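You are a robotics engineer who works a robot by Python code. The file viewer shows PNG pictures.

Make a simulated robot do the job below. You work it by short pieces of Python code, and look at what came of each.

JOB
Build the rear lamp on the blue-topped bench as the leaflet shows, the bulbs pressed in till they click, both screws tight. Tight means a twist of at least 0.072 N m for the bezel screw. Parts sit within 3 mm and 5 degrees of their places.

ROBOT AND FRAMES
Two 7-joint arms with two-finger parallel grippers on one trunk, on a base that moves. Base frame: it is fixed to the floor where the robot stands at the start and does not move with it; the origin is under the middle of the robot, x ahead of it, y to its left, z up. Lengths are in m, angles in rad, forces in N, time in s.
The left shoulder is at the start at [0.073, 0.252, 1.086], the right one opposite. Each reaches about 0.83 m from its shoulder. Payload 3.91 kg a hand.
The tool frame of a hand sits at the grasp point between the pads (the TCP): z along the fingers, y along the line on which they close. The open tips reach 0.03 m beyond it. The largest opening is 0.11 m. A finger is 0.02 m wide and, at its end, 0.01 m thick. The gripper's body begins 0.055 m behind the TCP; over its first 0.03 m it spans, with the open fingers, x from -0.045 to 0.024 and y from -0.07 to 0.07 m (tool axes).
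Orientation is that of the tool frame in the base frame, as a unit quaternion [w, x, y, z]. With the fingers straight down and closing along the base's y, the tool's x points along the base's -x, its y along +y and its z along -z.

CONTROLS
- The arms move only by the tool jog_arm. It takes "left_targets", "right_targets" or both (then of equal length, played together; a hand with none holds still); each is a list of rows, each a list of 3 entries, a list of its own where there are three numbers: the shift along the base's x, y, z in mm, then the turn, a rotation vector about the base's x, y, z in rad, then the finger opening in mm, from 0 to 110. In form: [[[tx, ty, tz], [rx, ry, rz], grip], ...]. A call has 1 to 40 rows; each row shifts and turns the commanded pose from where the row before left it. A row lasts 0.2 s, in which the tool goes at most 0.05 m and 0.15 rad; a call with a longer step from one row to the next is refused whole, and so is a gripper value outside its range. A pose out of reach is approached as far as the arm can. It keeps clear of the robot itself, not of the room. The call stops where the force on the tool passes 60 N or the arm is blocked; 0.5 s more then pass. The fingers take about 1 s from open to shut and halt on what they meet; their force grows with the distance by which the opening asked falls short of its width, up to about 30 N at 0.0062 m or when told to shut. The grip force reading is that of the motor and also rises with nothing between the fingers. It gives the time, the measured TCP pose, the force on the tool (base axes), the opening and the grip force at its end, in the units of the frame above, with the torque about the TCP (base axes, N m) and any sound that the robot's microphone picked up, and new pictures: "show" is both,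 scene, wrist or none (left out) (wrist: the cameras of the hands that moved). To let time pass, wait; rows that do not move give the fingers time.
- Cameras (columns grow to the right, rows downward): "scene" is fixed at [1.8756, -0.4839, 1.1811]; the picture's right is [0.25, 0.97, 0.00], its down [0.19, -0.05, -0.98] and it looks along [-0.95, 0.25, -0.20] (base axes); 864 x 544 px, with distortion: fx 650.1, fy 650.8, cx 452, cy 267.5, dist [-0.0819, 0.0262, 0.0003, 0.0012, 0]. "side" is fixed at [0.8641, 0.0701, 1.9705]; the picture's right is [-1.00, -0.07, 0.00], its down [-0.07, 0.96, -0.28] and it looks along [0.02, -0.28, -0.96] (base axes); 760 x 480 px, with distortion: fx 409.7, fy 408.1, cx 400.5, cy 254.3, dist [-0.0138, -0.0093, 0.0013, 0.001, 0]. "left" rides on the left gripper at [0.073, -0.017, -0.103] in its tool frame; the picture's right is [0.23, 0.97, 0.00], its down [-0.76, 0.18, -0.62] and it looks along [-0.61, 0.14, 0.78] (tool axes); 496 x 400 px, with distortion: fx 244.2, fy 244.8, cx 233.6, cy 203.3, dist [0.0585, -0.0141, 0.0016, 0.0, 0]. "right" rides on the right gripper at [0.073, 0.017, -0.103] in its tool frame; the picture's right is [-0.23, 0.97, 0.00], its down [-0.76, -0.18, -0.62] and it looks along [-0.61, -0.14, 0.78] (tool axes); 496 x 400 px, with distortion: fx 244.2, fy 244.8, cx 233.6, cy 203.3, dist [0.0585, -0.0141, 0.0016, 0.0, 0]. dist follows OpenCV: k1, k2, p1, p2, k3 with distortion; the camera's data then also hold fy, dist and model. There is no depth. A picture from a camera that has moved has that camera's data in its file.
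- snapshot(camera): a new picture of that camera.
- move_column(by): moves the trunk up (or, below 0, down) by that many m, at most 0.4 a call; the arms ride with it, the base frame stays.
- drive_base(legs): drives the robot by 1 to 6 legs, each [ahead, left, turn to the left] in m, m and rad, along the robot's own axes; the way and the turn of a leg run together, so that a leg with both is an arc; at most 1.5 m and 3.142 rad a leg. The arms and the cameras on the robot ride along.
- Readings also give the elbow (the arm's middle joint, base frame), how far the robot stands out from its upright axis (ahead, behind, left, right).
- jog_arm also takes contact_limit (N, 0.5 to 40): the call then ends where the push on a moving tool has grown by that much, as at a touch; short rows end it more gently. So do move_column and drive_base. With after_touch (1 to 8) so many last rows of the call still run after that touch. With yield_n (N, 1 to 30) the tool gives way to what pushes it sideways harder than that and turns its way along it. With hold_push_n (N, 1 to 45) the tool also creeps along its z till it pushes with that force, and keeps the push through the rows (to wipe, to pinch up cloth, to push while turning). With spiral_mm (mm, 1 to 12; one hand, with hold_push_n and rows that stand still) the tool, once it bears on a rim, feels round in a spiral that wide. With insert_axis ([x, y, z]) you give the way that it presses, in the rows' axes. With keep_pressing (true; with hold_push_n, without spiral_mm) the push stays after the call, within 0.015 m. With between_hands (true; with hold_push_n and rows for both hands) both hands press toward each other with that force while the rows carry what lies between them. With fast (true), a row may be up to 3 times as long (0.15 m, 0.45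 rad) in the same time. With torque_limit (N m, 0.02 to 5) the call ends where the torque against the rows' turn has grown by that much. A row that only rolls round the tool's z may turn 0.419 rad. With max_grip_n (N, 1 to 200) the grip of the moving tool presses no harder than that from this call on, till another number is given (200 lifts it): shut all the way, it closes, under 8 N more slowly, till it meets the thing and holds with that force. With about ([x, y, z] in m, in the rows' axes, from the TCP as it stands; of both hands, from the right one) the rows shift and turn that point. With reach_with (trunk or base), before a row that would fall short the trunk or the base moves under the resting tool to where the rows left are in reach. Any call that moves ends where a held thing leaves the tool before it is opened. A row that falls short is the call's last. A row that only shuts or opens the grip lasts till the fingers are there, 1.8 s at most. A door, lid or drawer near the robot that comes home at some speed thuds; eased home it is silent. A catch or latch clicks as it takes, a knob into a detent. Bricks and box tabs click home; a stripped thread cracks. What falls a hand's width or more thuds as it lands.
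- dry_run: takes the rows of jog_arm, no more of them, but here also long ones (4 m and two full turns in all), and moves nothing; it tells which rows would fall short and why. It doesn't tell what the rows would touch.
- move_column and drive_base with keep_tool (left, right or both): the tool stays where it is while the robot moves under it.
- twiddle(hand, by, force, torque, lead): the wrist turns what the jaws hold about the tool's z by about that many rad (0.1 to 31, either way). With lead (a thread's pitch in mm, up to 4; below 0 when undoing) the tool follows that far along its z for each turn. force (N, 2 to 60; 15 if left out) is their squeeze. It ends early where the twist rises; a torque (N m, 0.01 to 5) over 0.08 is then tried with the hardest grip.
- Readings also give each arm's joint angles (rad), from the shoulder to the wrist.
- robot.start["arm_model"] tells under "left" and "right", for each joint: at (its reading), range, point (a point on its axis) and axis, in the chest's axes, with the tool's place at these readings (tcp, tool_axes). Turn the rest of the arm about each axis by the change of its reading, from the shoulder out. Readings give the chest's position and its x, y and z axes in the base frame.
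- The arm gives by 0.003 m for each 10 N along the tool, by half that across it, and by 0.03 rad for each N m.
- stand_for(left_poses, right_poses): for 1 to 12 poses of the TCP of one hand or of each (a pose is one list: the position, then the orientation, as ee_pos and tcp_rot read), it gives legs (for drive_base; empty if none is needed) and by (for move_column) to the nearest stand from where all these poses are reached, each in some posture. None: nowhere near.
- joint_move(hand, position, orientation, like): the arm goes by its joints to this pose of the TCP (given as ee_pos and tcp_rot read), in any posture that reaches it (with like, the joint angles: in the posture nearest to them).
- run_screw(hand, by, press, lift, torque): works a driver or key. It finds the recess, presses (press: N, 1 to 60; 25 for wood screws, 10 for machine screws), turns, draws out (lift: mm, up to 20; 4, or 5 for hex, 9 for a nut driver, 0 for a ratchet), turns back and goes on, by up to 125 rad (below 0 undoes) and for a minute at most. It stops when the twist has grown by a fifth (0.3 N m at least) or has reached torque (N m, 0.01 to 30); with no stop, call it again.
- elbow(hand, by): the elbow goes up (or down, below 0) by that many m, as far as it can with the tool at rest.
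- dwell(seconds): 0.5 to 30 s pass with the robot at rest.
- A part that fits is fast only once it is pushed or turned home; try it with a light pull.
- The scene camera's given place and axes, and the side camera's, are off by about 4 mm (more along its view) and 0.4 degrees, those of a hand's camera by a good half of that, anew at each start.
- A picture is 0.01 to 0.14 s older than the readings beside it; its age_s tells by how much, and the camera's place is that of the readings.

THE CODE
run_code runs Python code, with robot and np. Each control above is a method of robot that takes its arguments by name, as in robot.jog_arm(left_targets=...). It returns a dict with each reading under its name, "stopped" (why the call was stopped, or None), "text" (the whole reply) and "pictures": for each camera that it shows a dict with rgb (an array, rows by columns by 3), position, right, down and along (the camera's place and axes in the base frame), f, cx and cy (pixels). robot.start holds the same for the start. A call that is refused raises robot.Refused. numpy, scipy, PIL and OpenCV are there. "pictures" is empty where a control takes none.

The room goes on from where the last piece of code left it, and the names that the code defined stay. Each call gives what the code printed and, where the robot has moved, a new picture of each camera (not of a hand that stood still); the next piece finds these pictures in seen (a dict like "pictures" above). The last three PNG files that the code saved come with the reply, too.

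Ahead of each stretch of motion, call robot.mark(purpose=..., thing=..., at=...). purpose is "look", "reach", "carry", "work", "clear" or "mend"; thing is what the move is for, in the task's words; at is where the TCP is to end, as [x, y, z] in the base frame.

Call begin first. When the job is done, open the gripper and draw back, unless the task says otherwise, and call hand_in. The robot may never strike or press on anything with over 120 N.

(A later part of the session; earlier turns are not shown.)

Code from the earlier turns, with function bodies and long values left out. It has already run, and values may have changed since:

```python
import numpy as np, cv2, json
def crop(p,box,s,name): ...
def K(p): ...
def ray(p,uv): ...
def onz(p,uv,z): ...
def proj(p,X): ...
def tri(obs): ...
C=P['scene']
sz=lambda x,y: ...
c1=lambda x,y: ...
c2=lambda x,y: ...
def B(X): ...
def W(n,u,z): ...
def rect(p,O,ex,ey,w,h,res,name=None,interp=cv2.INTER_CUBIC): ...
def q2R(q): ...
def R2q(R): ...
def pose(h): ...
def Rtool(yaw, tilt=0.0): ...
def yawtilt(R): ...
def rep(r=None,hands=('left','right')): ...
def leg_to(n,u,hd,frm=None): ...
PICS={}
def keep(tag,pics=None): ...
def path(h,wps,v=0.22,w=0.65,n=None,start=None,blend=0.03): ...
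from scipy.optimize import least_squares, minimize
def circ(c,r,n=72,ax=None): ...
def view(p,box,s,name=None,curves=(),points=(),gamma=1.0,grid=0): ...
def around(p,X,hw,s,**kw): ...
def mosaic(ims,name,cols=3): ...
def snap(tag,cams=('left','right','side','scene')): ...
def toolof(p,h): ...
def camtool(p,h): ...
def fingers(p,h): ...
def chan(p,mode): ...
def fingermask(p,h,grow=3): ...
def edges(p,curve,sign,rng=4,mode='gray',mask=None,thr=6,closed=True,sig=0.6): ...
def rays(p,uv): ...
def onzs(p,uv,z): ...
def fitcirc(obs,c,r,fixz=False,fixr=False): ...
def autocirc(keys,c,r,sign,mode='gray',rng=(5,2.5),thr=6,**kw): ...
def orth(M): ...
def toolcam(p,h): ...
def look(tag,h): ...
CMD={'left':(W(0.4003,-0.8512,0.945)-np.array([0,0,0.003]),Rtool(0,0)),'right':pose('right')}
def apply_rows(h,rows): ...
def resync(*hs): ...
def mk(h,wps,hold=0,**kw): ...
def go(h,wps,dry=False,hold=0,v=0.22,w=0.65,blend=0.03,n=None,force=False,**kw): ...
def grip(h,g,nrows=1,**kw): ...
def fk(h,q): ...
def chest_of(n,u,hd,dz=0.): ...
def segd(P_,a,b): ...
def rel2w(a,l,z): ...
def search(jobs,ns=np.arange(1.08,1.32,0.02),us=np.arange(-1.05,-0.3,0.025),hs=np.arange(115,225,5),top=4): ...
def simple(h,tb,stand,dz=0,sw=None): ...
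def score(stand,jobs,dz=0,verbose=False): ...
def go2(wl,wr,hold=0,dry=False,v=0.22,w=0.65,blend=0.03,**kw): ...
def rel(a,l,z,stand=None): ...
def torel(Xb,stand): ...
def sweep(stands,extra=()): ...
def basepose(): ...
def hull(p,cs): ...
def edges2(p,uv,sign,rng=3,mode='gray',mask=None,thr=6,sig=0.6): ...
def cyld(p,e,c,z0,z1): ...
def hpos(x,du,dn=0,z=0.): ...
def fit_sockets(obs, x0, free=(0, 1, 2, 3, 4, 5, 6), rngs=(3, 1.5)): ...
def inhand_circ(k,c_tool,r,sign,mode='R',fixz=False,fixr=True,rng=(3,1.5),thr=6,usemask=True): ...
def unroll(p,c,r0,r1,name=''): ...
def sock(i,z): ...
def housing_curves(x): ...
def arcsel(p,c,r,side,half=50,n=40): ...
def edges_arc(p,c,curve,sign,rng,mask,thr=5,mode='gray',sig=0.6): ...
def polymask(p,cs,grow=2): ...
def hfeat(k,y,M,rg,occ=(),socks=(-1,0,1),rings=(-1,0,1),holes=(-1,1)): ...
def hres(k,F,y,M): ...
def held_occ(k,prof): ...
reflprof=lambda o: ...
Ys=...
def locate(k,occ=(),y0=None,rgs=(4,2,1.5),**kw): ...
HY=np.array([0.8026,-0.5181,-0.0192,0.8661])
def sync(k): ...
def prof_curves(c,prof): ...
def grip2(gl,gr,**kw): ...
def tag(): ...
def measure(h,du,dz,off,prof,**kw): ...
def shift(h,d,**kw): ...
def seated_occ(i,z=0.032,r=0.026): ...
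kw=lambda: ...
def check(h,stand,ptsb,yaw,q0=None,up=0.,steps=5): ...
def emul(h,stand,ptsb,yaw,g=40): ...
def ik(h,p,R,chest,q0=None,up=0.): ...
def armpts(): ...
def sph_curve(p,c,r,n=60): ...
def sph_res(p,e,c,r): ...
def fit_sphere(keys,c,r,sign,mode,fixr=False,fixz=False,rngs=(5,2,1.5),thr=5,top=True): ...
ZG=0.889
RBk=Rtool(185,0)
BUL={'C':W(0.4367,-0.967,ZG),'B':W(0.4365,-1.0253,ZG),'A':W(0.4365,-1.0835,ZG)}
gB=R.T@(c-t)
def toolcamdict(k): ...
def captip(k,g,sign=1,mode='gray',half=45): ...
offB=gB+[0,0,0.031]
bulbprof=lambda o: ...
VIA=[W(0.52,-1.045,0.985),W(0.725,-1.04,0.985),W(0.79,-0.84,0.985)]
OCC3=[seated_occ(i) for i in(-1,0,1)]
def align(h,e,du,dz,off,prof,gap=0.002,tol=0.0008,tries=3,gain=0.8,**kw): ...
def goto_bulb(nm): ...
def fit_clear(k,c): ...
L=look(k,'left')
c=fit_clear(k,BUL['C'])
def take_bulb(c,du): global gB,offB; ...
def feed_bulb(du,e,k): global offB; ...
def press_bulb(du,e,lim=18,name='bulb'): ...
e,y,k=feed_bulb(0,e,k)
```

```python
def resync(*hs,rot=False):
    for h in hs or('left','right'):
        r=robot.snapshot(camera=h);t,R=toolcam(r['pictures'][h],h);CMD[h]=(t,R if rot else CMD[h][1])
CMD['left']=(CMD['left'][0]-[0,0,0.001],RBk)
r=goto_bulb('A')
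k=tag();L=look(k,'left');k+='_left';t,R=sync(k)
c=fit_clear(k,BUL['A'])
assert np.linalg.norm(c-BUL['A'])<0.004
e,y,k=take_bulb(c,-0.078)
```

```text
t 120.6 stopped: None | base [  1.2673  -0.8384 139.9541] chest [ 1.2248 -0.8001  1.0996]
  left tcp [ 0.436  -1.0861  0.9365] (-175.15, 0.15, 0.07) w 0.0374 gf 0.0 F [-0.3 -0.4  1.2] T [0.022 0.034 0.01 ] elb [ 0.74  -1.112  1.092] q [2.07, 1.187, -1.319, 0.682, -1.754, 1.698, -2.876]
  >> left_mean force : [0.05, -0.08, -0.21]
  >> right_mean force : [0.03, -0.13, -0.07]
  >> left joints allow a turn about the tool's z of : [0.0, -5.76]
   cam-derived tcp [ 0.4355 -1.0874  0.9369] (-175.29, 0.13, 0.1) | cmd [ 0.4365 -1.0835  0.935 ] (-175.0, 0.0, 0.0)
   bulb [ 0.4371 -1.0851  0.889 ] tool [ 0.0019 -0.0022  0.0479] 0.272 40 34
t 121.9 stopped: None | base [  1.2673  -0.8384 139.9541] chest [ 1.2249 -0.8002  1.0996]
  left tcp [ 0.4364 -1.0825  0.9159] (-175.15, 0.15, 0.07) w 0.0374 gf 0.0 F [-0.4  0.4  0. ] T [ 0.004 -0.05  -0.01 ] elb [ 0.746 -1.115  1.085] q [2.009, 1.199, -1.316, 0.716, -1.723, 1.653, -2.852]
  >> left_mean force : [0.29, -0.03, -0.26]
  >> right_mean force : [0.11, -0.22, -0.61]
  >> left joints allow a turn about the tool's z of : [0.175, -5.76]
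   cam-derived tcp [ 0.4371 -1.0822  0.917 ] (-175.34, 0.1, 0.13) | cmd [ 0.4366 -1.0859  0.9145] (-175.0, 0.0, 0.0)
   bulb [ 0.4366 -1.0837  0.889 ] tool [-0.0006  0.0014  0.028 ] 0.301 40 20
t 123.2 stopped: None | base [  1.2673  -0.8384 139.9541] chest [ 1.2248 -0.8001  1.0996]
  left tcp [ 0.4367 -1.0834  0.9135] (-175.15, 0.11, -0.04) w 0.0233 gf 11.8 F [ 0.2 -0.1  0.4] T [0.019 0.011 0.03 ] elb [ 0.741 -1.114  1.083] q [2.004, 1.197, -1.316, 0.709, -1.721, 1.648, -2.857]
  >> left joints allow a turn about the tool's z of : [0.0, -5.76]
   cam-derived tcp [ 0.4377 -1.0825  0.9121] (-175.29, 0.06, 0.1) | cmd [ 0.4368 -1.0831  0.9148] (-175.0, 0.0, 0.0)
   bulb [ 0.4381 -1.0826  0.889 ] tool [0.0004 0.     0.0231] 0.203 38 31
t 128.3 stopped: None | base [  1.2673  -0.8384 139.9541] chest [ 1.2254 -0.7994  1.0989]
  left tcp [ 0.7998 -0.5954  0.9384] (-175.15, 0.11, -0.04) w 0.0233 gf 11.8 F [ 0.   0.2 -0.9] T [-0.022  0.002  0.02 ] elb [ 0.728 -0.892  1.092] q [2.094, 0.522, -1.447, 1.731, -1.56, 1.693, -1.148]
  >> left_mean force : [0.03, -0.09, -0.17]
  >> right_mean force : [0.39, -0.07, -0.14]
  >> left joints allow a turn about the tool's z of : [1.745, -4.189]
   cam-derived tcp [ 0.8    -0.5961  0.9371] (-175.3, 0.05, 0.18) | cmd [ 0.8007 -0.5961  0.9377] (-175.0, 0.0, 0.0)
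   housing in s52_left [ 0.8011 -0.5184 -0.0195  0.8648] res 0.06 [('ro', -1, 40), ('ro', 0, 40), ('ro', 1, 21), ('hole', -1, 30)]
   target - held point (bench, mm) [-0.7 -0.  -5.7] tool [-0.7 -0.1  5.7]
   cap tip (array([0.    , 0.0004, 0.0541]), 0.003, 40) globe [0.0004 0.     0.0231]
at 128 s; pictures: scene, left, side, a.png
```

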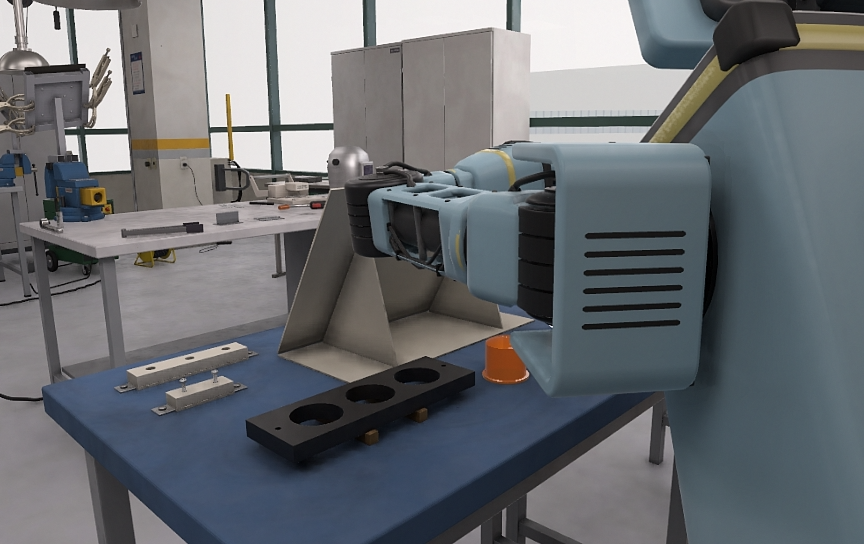

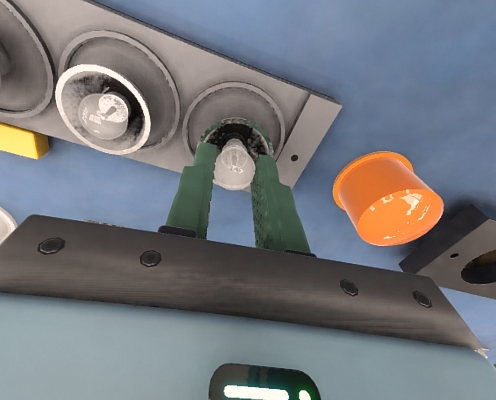

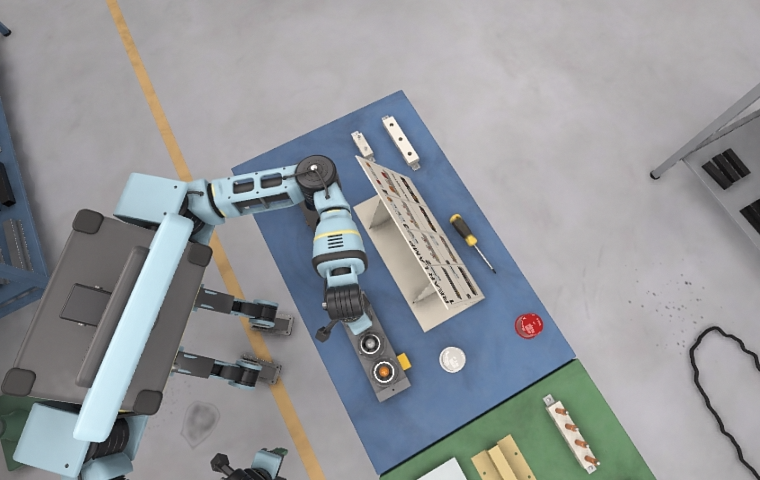

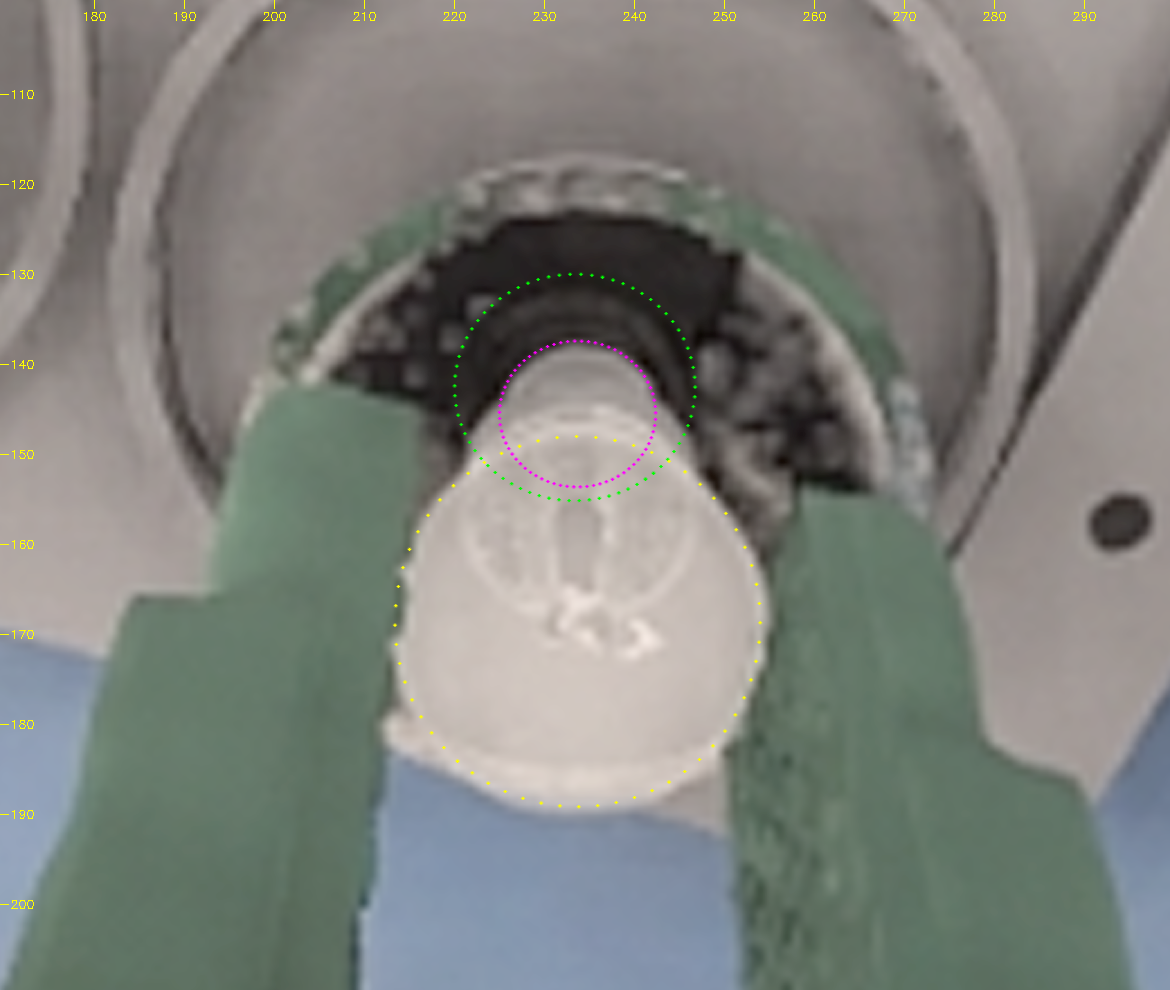

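```python
t,R=toolcam(PICS[k],'left');gB=np.array([-0.0004,0,0.0245]);new=gB+[0,0,0.031];e=e-R@(new-offB);offB=new;print(B(e))
e,y,k=feed_bulb(-0.078,e,k)
if e[2]>0.0035: r=press_bulb(-0.078,e,name='clear bulb')
```

```text
[ 0.0001  0.     -0.0043]
t 129.7 stopped: None | base [  1.2673  -0.8384 139.9541] chest [ 1.2252 -0.7993  1.0988]
  left tcp [ 0.8008 -0.5956  0.9288] (-175.15, 0.25, 0.03) w 0.0233 gf 11.9 F [-1.4  0.3  0.2] T [0.049 0.04  0.03 ] elb [ 0.73  -0.894  1.087] q [2.079, 0.522, -1.456, 1.737, -1.578, 1.681, -1.145]
  >> left joints allow a turn about the tool's z of : [1.745, -4.014]
   cam-derived tcp [ 0.8003 -0.5965  0.9277] (-175.25, 0.2, 0.18) | cmd [ 0.8001 -0.596   0.9276] (-175.0, 0.0, 0.0)
   housing in s53_left [ 0.8006 -0.5187 -0.0192  0.8651] res 0.059 [('ro', -1, 40), ('ro', 0, 40), ('ro', 1, 18), ('hole', -1, 30)]
   target - held point (bench, mm) [-0.5  0.3  5.4] tool [-0.5 -0.3 -5.4]
wanted depth 0.0052000000000000015
t 132.6 stopped: None | base [  1.2673  -0.8384 139.9541] chest [ 1.2254 -0.7994  1.0989]
  left tcp [ 0.7991 -0.5958  0.951 ] (-175.15, 0.11, -0.04) w 0.0005 gf 0.0 F [-0.1  0.4  0.2] T [-0.014  0.033  0.02 ] elb [ 0.729 -0.893  1.094] q [2.112, 0.518, -1.428, 1.724, -1.545, 1.712, -1.15]
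  >> left joints allow a turn about the tool's z of : [1.745, -4.189]
t 135.1 stopped: stopped in row 8 (left hand): the force on the tool changed by as much as was asked; the commanded pose now lies on the row's line, as far along as the tool got | base [  1.2673  -0.8384 139.9541] chest [ 1.2257 -0.7996  1.0988]
  left tcp [ 0.799  -0.5964  0.9395] (-175.15, 0.22, -0.07) w 0.0006 gf 0.4 F [ 0.5 -0.5  2.2] T [-0.045  0.041 -0.01 ] elb [ 0.729 -0.894  1.088] q [2.091, 0.525, -1.436, 1.733, -1.566, 1.696, -1.15]
  >> left joints allow a turn about the tool's z of : [1.745, -4.014]
  >> heard : snap
  >> stopped in row 8 (left hand) : the force on the tool changed by as much as was asked; the commanded pose now lies on the row's line, as far along as the tool got
   cam-derived tcp [ 0.8003 -0.5964  0.9391] (-175.24, 0.16, -0.19) | cmd [ 0.8003 -0.5964  0.9391] (-175.0, 0.0, 0.0)
   housing in s54_left [ 0.8021 -0.5181 -0.0189  0.8654] res 0.061 [('ro', -1, 40), ('ro', 0, 40), ('ro', 1, 22), ('hole', -1, 30)]
tips above floor 0.04378015917843603
at 135 s; pictures: scene, left, side
```

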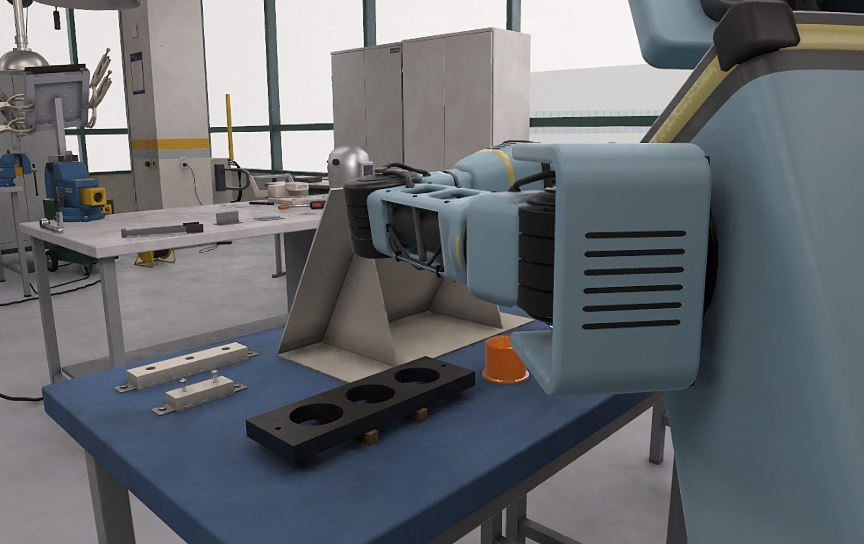

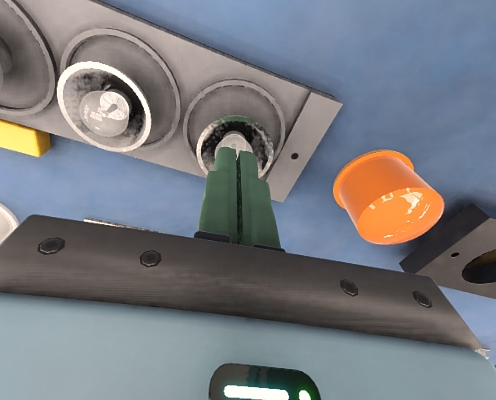

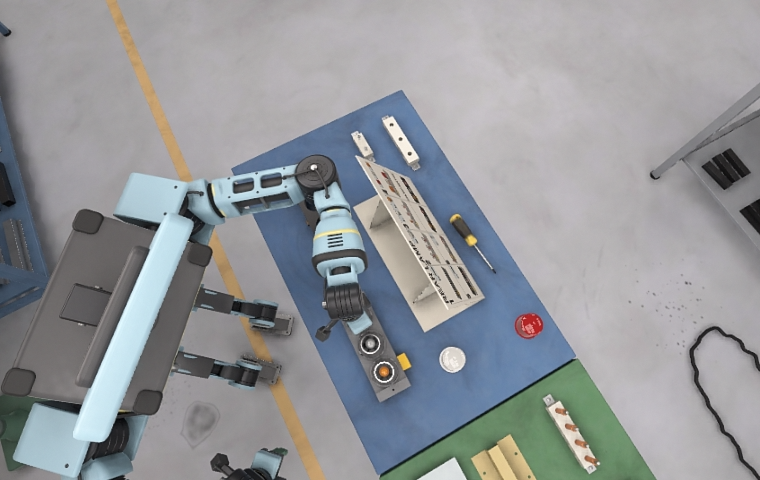

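```python
def lens_sil(p,c,Lm):
    # silhouette as two convex hulls (flange, body); c = centre of the foot
    return hull(p,[circ(c+[0,0,z],Lm['rf']) for z in(0,Lm['tf'])]),hull(p,[circ(c+[0,0,z],Lm['rb']) for z in(0,Lm['h'])])
def inside(poly,uv): 
    P_=poly.astype(np.float32).reshape(-1,1,2);return np.array([cv2.pointPolygonTest(P_,(float(a),float(b)),True) for a,b in uv])
def lens_edges(p,c,Lm,rg,mode,sign,mask,thr=6):
    f,b=lens_sil(p,c,Lm);ef=edges2(p,f,sign,rg,mode,mask,thr);eb=edges2(p,b,sign,rg,mode,mask,thr)
    if len(ef): ef=ef[inside(b,ef)<-2.0]
    if len(eb): eb=eb[inside(f,eb)<-2.5]
    return ef,eb
def lens_res(p,E,c,Lm):
    ef,eb=E;return np.r_[cyld(p,ef,c,c[2],c[2]+Lm['tf'])-Lm['rf'] if len(ef) else [],cyld(p,eb,c,c[2],c[2]+Lm['h'])-Lm['rb'] if len(eb) else []]*1000
LM=dict(rf=0.033,tf=0.003,rb=0.029,h=0.05);keys=['s11_left','s12_left','s13_left','s15_left','s52_left','s54_left','s10_left']
# bring every picture into the housing's frame
def fixed(k,y):
    p=dict(PICS[k]);d=hpos(HY,0,0,HY[3])-hpos(y,0,0,y[3]);p['position']=np.array(p['position'])+d;return p
FP={'s11_left':fixed('s11_left',Ys['s11_left']),'s12_left':fixed('s12_left',Ys['s12_left']),'s13_left':fixed('s13_left',[0.801,-0.5184,-0.0185,0.8648]),'s52_left':fixed('s52_left',[0.8011,-0.5184,-0.0195,0.8648]),'s45_left':fixed('s45_left',[0.8018,-0.5175,-0.0186,0.8654]),'s10_left':PICS['s10_left']}
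c=W(0.789,-0.726,0.852)
for rg in(8,4,2,1.5):
    E={k:lens_edges(p,c,LM,rg,'R-B',-1,fingermask(p,'left')) for k,p in FP.items()}
    f=lambda x:np.concatenate([lens_res(FP[k],E[k],x[:3],dict(LM,rf=x[3],rb=x[4],h=x[5])) for k in FP])
    s=least_squares(f,np.r_[c,LM['rf'],LM['rb'],LM['h']],loss='soft_l1',f_scale=0.3,x_scale=1e-3);c=s.x[:3];LM.update(rf=s.x[3],rb=s.x[4],h=s.x[5])
print(B(c),LM,np.median(np.abs(s.fun)),{k:[len(x) for x in v] for k,v in E.items()});AMB=c
cv=[circ(c,LM['rf']),circ(c+[0,0,LM['h']],LM['rb'])]
mosaic([around(FP[k],c+[0,0,0.025],75,3.4,curves=cv) for k in('s11_left','s52_left','s10_left')]+[view(C,(470,322,540,392),7.3,grid=5,gamma=0.7)],'m.png',2)
view(PICS['s17_left'],(0,0,280,170),5,'a.png',grid=10,gamma=0.6)
view(C,(240,345,490,480),6,'b.png',grid=10,gamma=0.45)
```

```text
[ 0.7891 -0.732   0.8526] {'rf': np.float64(0.033052242625789624), 'tf': 0.003, 'rb': np.float64(0.028979548704712053), 'h': np.float64(0.04820726061122102)} 0.2178095065256229 {'s11_left': [119, 139], 's12_left': [141, 184], 's13_left': [149, 197], 's52_left': [130, 172], 's45_left': [127, 89], 's10_left': [39, 0]}
at 135 s; pictures: m.png, a.png, b.png
```

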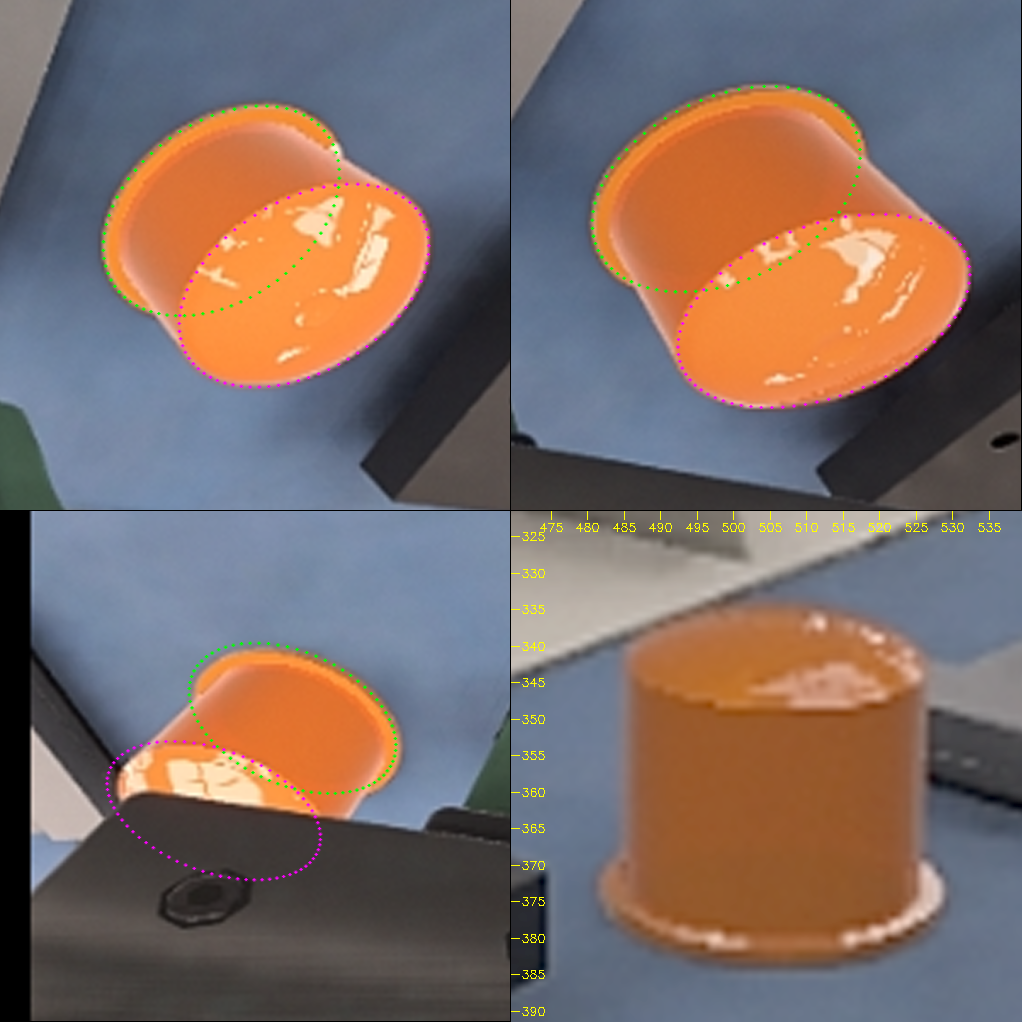

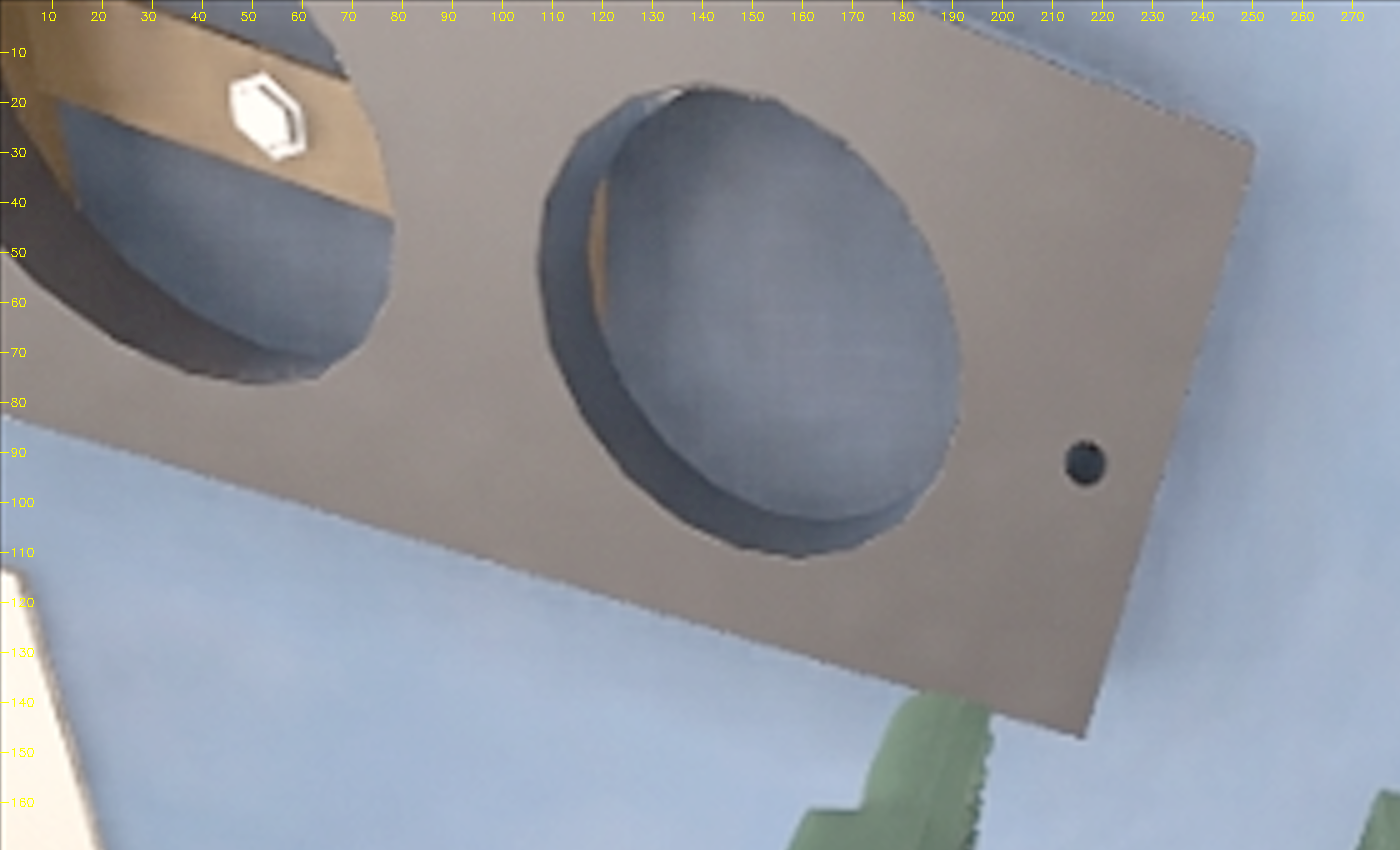

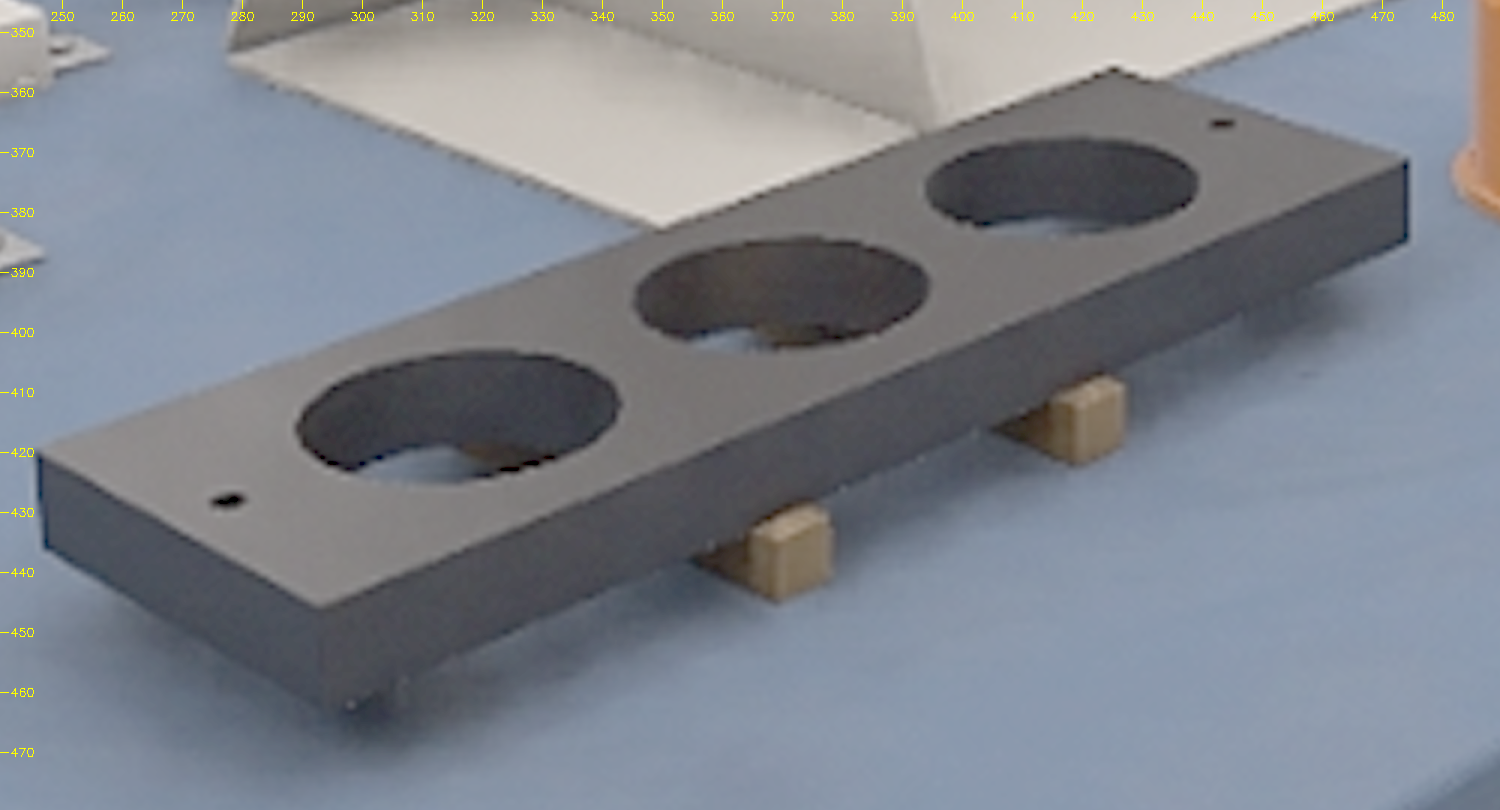

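```python
LM=dict(rf=0.033,tf=0.003,rb=0.029,h=0.048)
def fit_lens(k,c,mode='R-B',sign=-1,rgs=(6,3,1.5),fixz=False,thr=6):
    p=PICS[k];h=k.split('_')[1];m=fingermask(p,h);c=np.array(c);z0=c[2]
    for rg in rgs:
        E=lens_edges(p,c,LM,rg,mode,sign,m,thr)
        s=least_squares(lambda x:np.r_[lens_res(p,E,x,LM),(x[2]-z0)*(1e5 if fixz else 700)],c,loss='soft_l1',f_scale=0.3,x_scale=1e-3);c=s.x
    t,R=toolcam(p,h);print('   lens',B(c),'tool',R.T@(c-t),round(float(np.median(np.abs(s.fun))),3),[len(x) for x in E]);return c
p0=CMD['left'][0]-[0,0,0.001];CMD['left']=(p0,RBk)
robot.mark(purpose='reach',thing='amber lens',at=list(AMB+[0,0,0.056]))
r=go('left',[(p0+[0,0,0.03],None,20),(AMB+[0,0,0.112],None,72),(AMB+[0,0,0.095],None,72)],hold=2,v=0.16)
k=tag();L=look(k,'left');k+='_left';t,R=sync(k)
c=fit_lens(k,AMB)
view(L,(130,70,340,240),6,'a.png',grid=10,curves=[circ(c,LM['rf']),circ(c+[0,0,LM['h']],LM['rb'])])
```

```text
t 137.2 stopped: None | base [  1.2673  -0.8384 139.9541] chest [ 1.2254 -0.7994  1.0989]
  left tcp [ 0.7905 -0.7326  0.9494] (-175.4, -0.11, 0.04) w 0.0721 gf 0.1 F [ 0.6  0.2 -0.6] T [-0.006  0.028  0.05 ] elb [ 0.719 -1.028  1.087] q [2.061, 0.929, -1.358, 2.128, -1.494, 1.737, -1.157]
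  >> left_mean force : [0.01, 0.26, 0.15]
  >> right_mean force : [-0.11, 0.15, 0.06]
  >> left joints allow a turn about the tool's z of : [1.745, -4.189]
   cam-derived tcp [ 0.79   -0.7331  0.949 ] (-175.4, -0.31, -0.02) | cmd [ 0.7891 -0.732   0.9476] (-175.0, 0.0, 0.0)
   lens [ 0.7878 -0.7316  0.8513] tool [-0.0026 -0.0016  0.0977] 0.073 [137, 154]
at 137 s; pictures: scene, left, side, a.png
```

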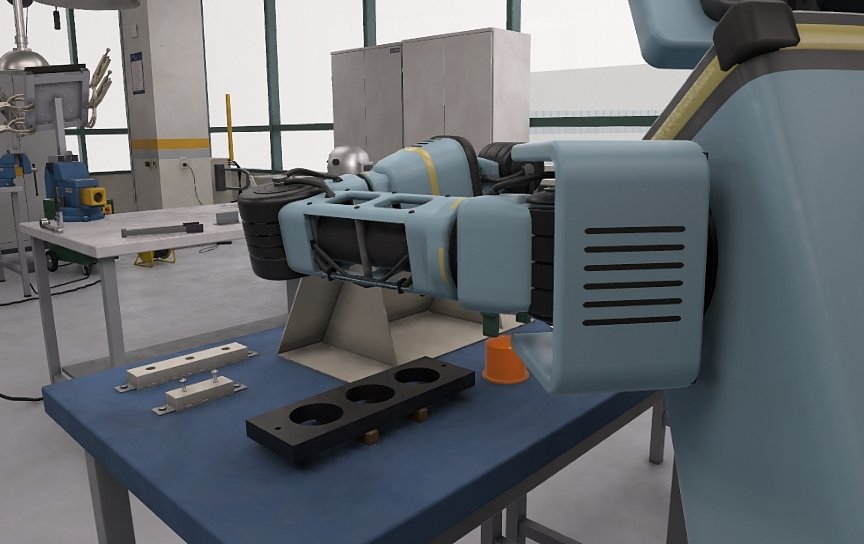

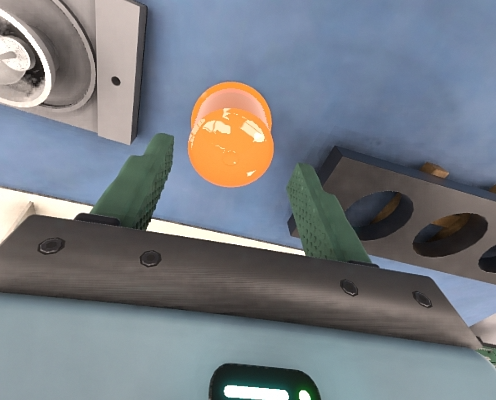

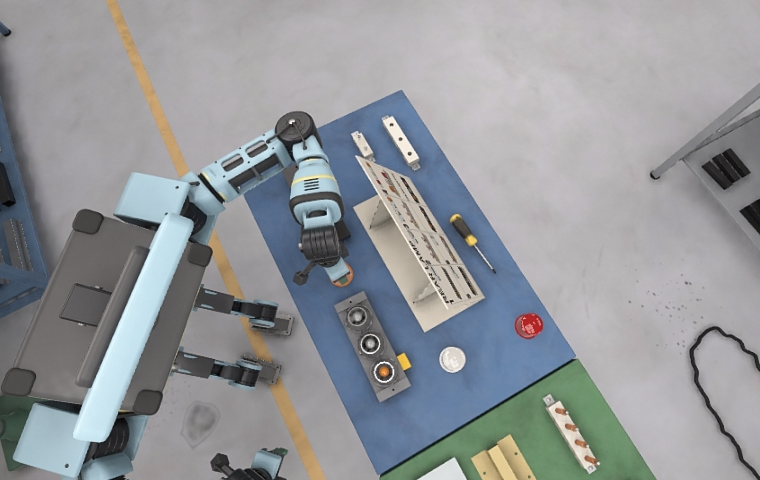

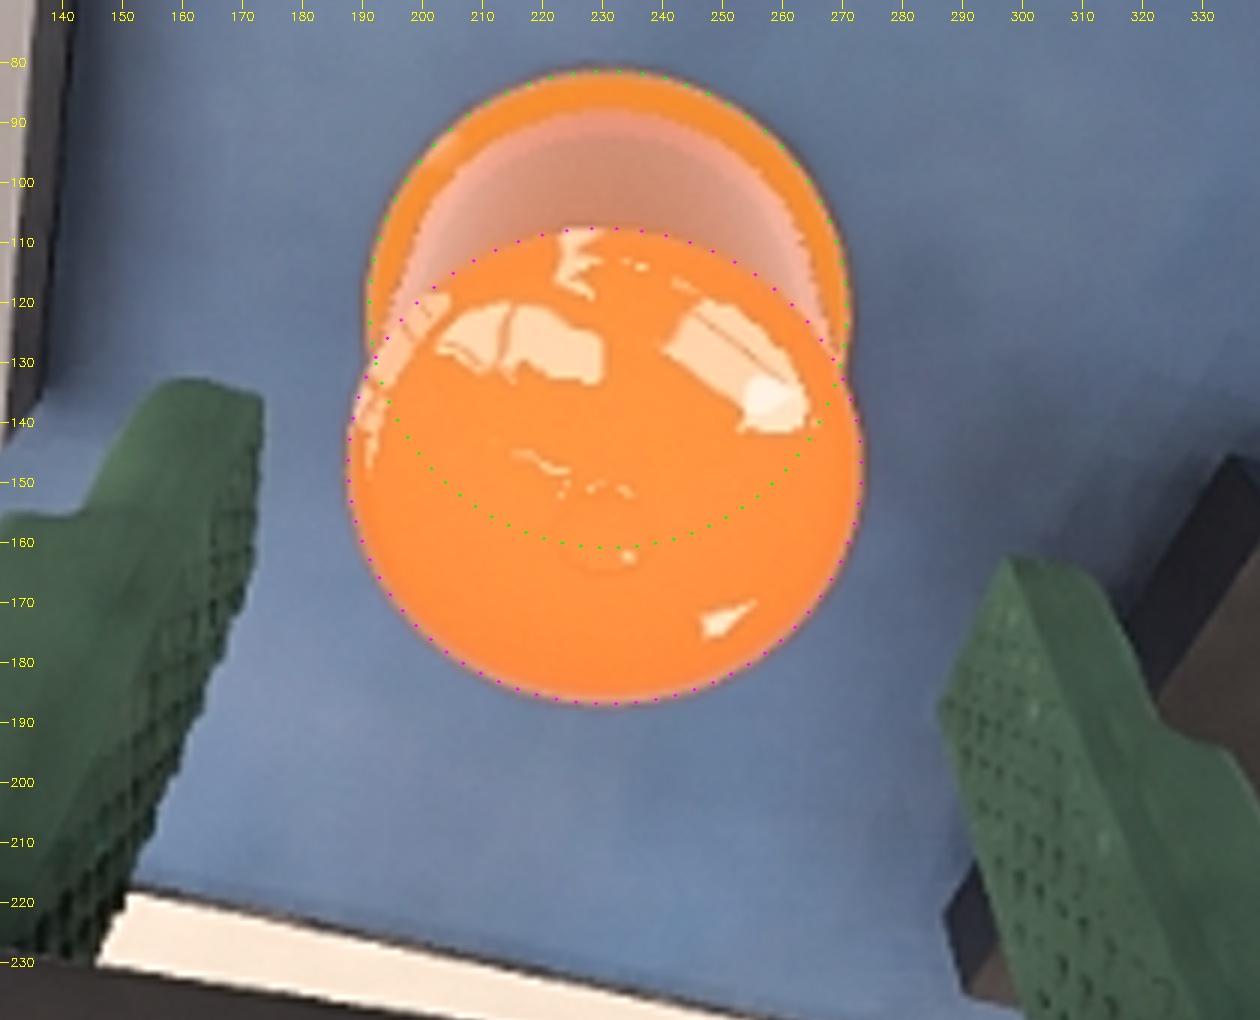

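```python
lensprof=lambda o:[(o[0],o[1],o[2],0.0335),(o[0],o[1],o[2]-0.003,0.0335),(o[0],o[1],o[2]-0.05,0.0295)]
def take_lens(h,c,mode='R-B',sign=-1,thr=6):
    t=CMD[h][0];d=c+[0,0,0.056]-t
    go(h,[(t+d*[0.8,0.8,0.35],None,72),(t+d*[0.8,0.8,1],None,72)],hold=1,v=0.09,blend=0.01)
    k=tag();look(k,h);k+='_'+h;t,R=sync(k);c=fit_lens(k,c,mode,sign,thr=thr);g=R.T@(c-t)
    assert abs(g[1])<0.004 and abs(g[0])<0.004,g
    r=grip(h,0,max_grip_n=16);assert r[h+'_gripper_width']>0.05
    k=tag();look(k,h);k+='_'+h;t,R=sync(k);c=fit_lens(k,t+R@(g*[1,0,1]),mode,sign,rgs=(3,2,1.5),thr=thr);off=R.T@(c-t)
    view(PICS[k],(130,70,340,240),6,'a.png',grid=10,curves=[circ(c,LM['rf']),circ(c+[0,0,LM['h']],LM['rb'])])
    return off
offN=take_lens('left',c)
p0=CMD['left'][0];tg=hpos(HY,0.078,0,HY[3]+0.047)-RBk@offN
robot.mark(purpose='carry',thing='amber lens',at=list(tg-[0,0,0.047]))
r=go('left',[(np.r_[p0[:2],tg[2]+0.02],None,0),(tg+[0,0,0.02],None,0),(tg,None,0)],hold=3,blend=0.02)
e,y,k=measure('left',0.078,0,offN,lensprof(offN),socks=(),occ=OCC3)
t,R=toolcam(PICS[k],'left');print(R.T@(fit_lens(k,t+R@offN,rgs=(2,1.5))-t),offN)
view(PICS[k],(100,30,496,240),3.6,'b.png',grid=10,gamma=0.7,curves=[circ(t+R@offN,0.033)]+[circ(hpos(y,i*0.078,0,y[3]+0.0035),0.0372) for i in(-1,0,1)])
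```

```text
t 138.4 stopped: None | base [  1.2673  -0.8384 139.9541] chest [ 1.2253 -0.7994  1.0984]
  left tcp [ 0.7867 -0.7322  0.9056] (-175.29, -0.18, 0.18) w 0.0721 gf 0.0 F [-0.   0.4 -0.2] T [-0.005 -0.008 -0.02 ] elb [ 0.722 -1.03   1.068] q [1.998, 0.937, -1.424, 2.128, -1.588, 1.656, -1.173]
  >> left joints allow a turn about the tool's z of : [1.745, -4.189]
   cam-derived tcp [ 0.7858 -0.7321  0.9055] (-175.33, -0.14, 0.1) | cmd [ 0.7882 -0.7319  0.9073] (-175.0, 0.0, 0.0)
   lens [ 0.7865 -0.7321  0.8516] tool [ 0.0006 -0.0001  0.0538] 0.125 [165, 203]
t 139.6 stopped: None | base [  1.2673  -0.8384 139.9541] chest [ 1.2253 -0.7994  1.0984]
  left tcp [ 0.7869 -0.732   0.9066] (-175.4, -0.11, 0.04) w 0.0576 gf 13.7 F [-0.8  0.8 -0.2] T [-0.014 -0.003 -0.02 ] elb [ 0.722 -1.03   1.068] q [1.998, 0.935, -1.422, 2.128, -1.587, 1.658, -1.173]
  >> left_mean force : [-0.01, -0.01, 0.1]
  >> right_mean force : [0.47, 0.07, 0.1]
  >> left joints allow a turn about the tool's z of : [1.745, -4.189]
   cam-derived tcp [ 0.7861 -0.7319  0.9072] (-175.36, -0.21, 0.01) | cmd [ 0.7858 -0.7321  0.9055] (-175.0, 0.0, 0.0)
   lens [ 0.7865 -0.7319  0.8525] tool [0.0002 0.     0.0547] 0.096 [151, 156]
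t 142.5 stopped: None | base [  1.2674  -0.8384 139.9541] chest [ 1.2256 -0.7995  1.1   ]
  left tcp [ 0.8042 -0.4418  0.9661] (-175.4, -0.18, 0.18) w 0.0576 gf 13.9 F [-0.1  0.6 -0.6] T [0.019 0.011 0.01 ] elb [ 0.81  -0.746  1.113] q [2.157, 0.01, -1.435, 0.949, -1.602, 1.716, -1.421]
  >> left_mean force : [0.18, 0.28, -0.93]
  >> right_mean force : [-0.13, 0.14, -0.49]
  >> left joints allow a turn about the tool's z of : [1.571, -4.363]
   cam-derived tcp [ 0.8037 -0.4419  0.9651] (-175.35, -0.17, 0.02) | cmd [ 0.8039 -0.4401  0.9678] (-175.0, 0.0, 0.0)
   housing in s58_left [ 0.8013 -0.5176 -0.0187  0.8642] res 0.069 [('ro', -1, 22), ('ro', 0, 27), ('ro', 1, 40), ('hole', 1, 30)]
   target - held point (bench, mm) [ -1.3   2.3 -46.2] tool [-1.2 -2.4 46.2]
   lens [ 0.804  -0.4419  0.9104] tool [0.0002 0.     0.0547] 0.099 [152, 153]
[0.0002 0.     0.0547] [0.0002 0.     0.0547]
at 143 s; pictures: scene, left, side, a.png, b.png
```

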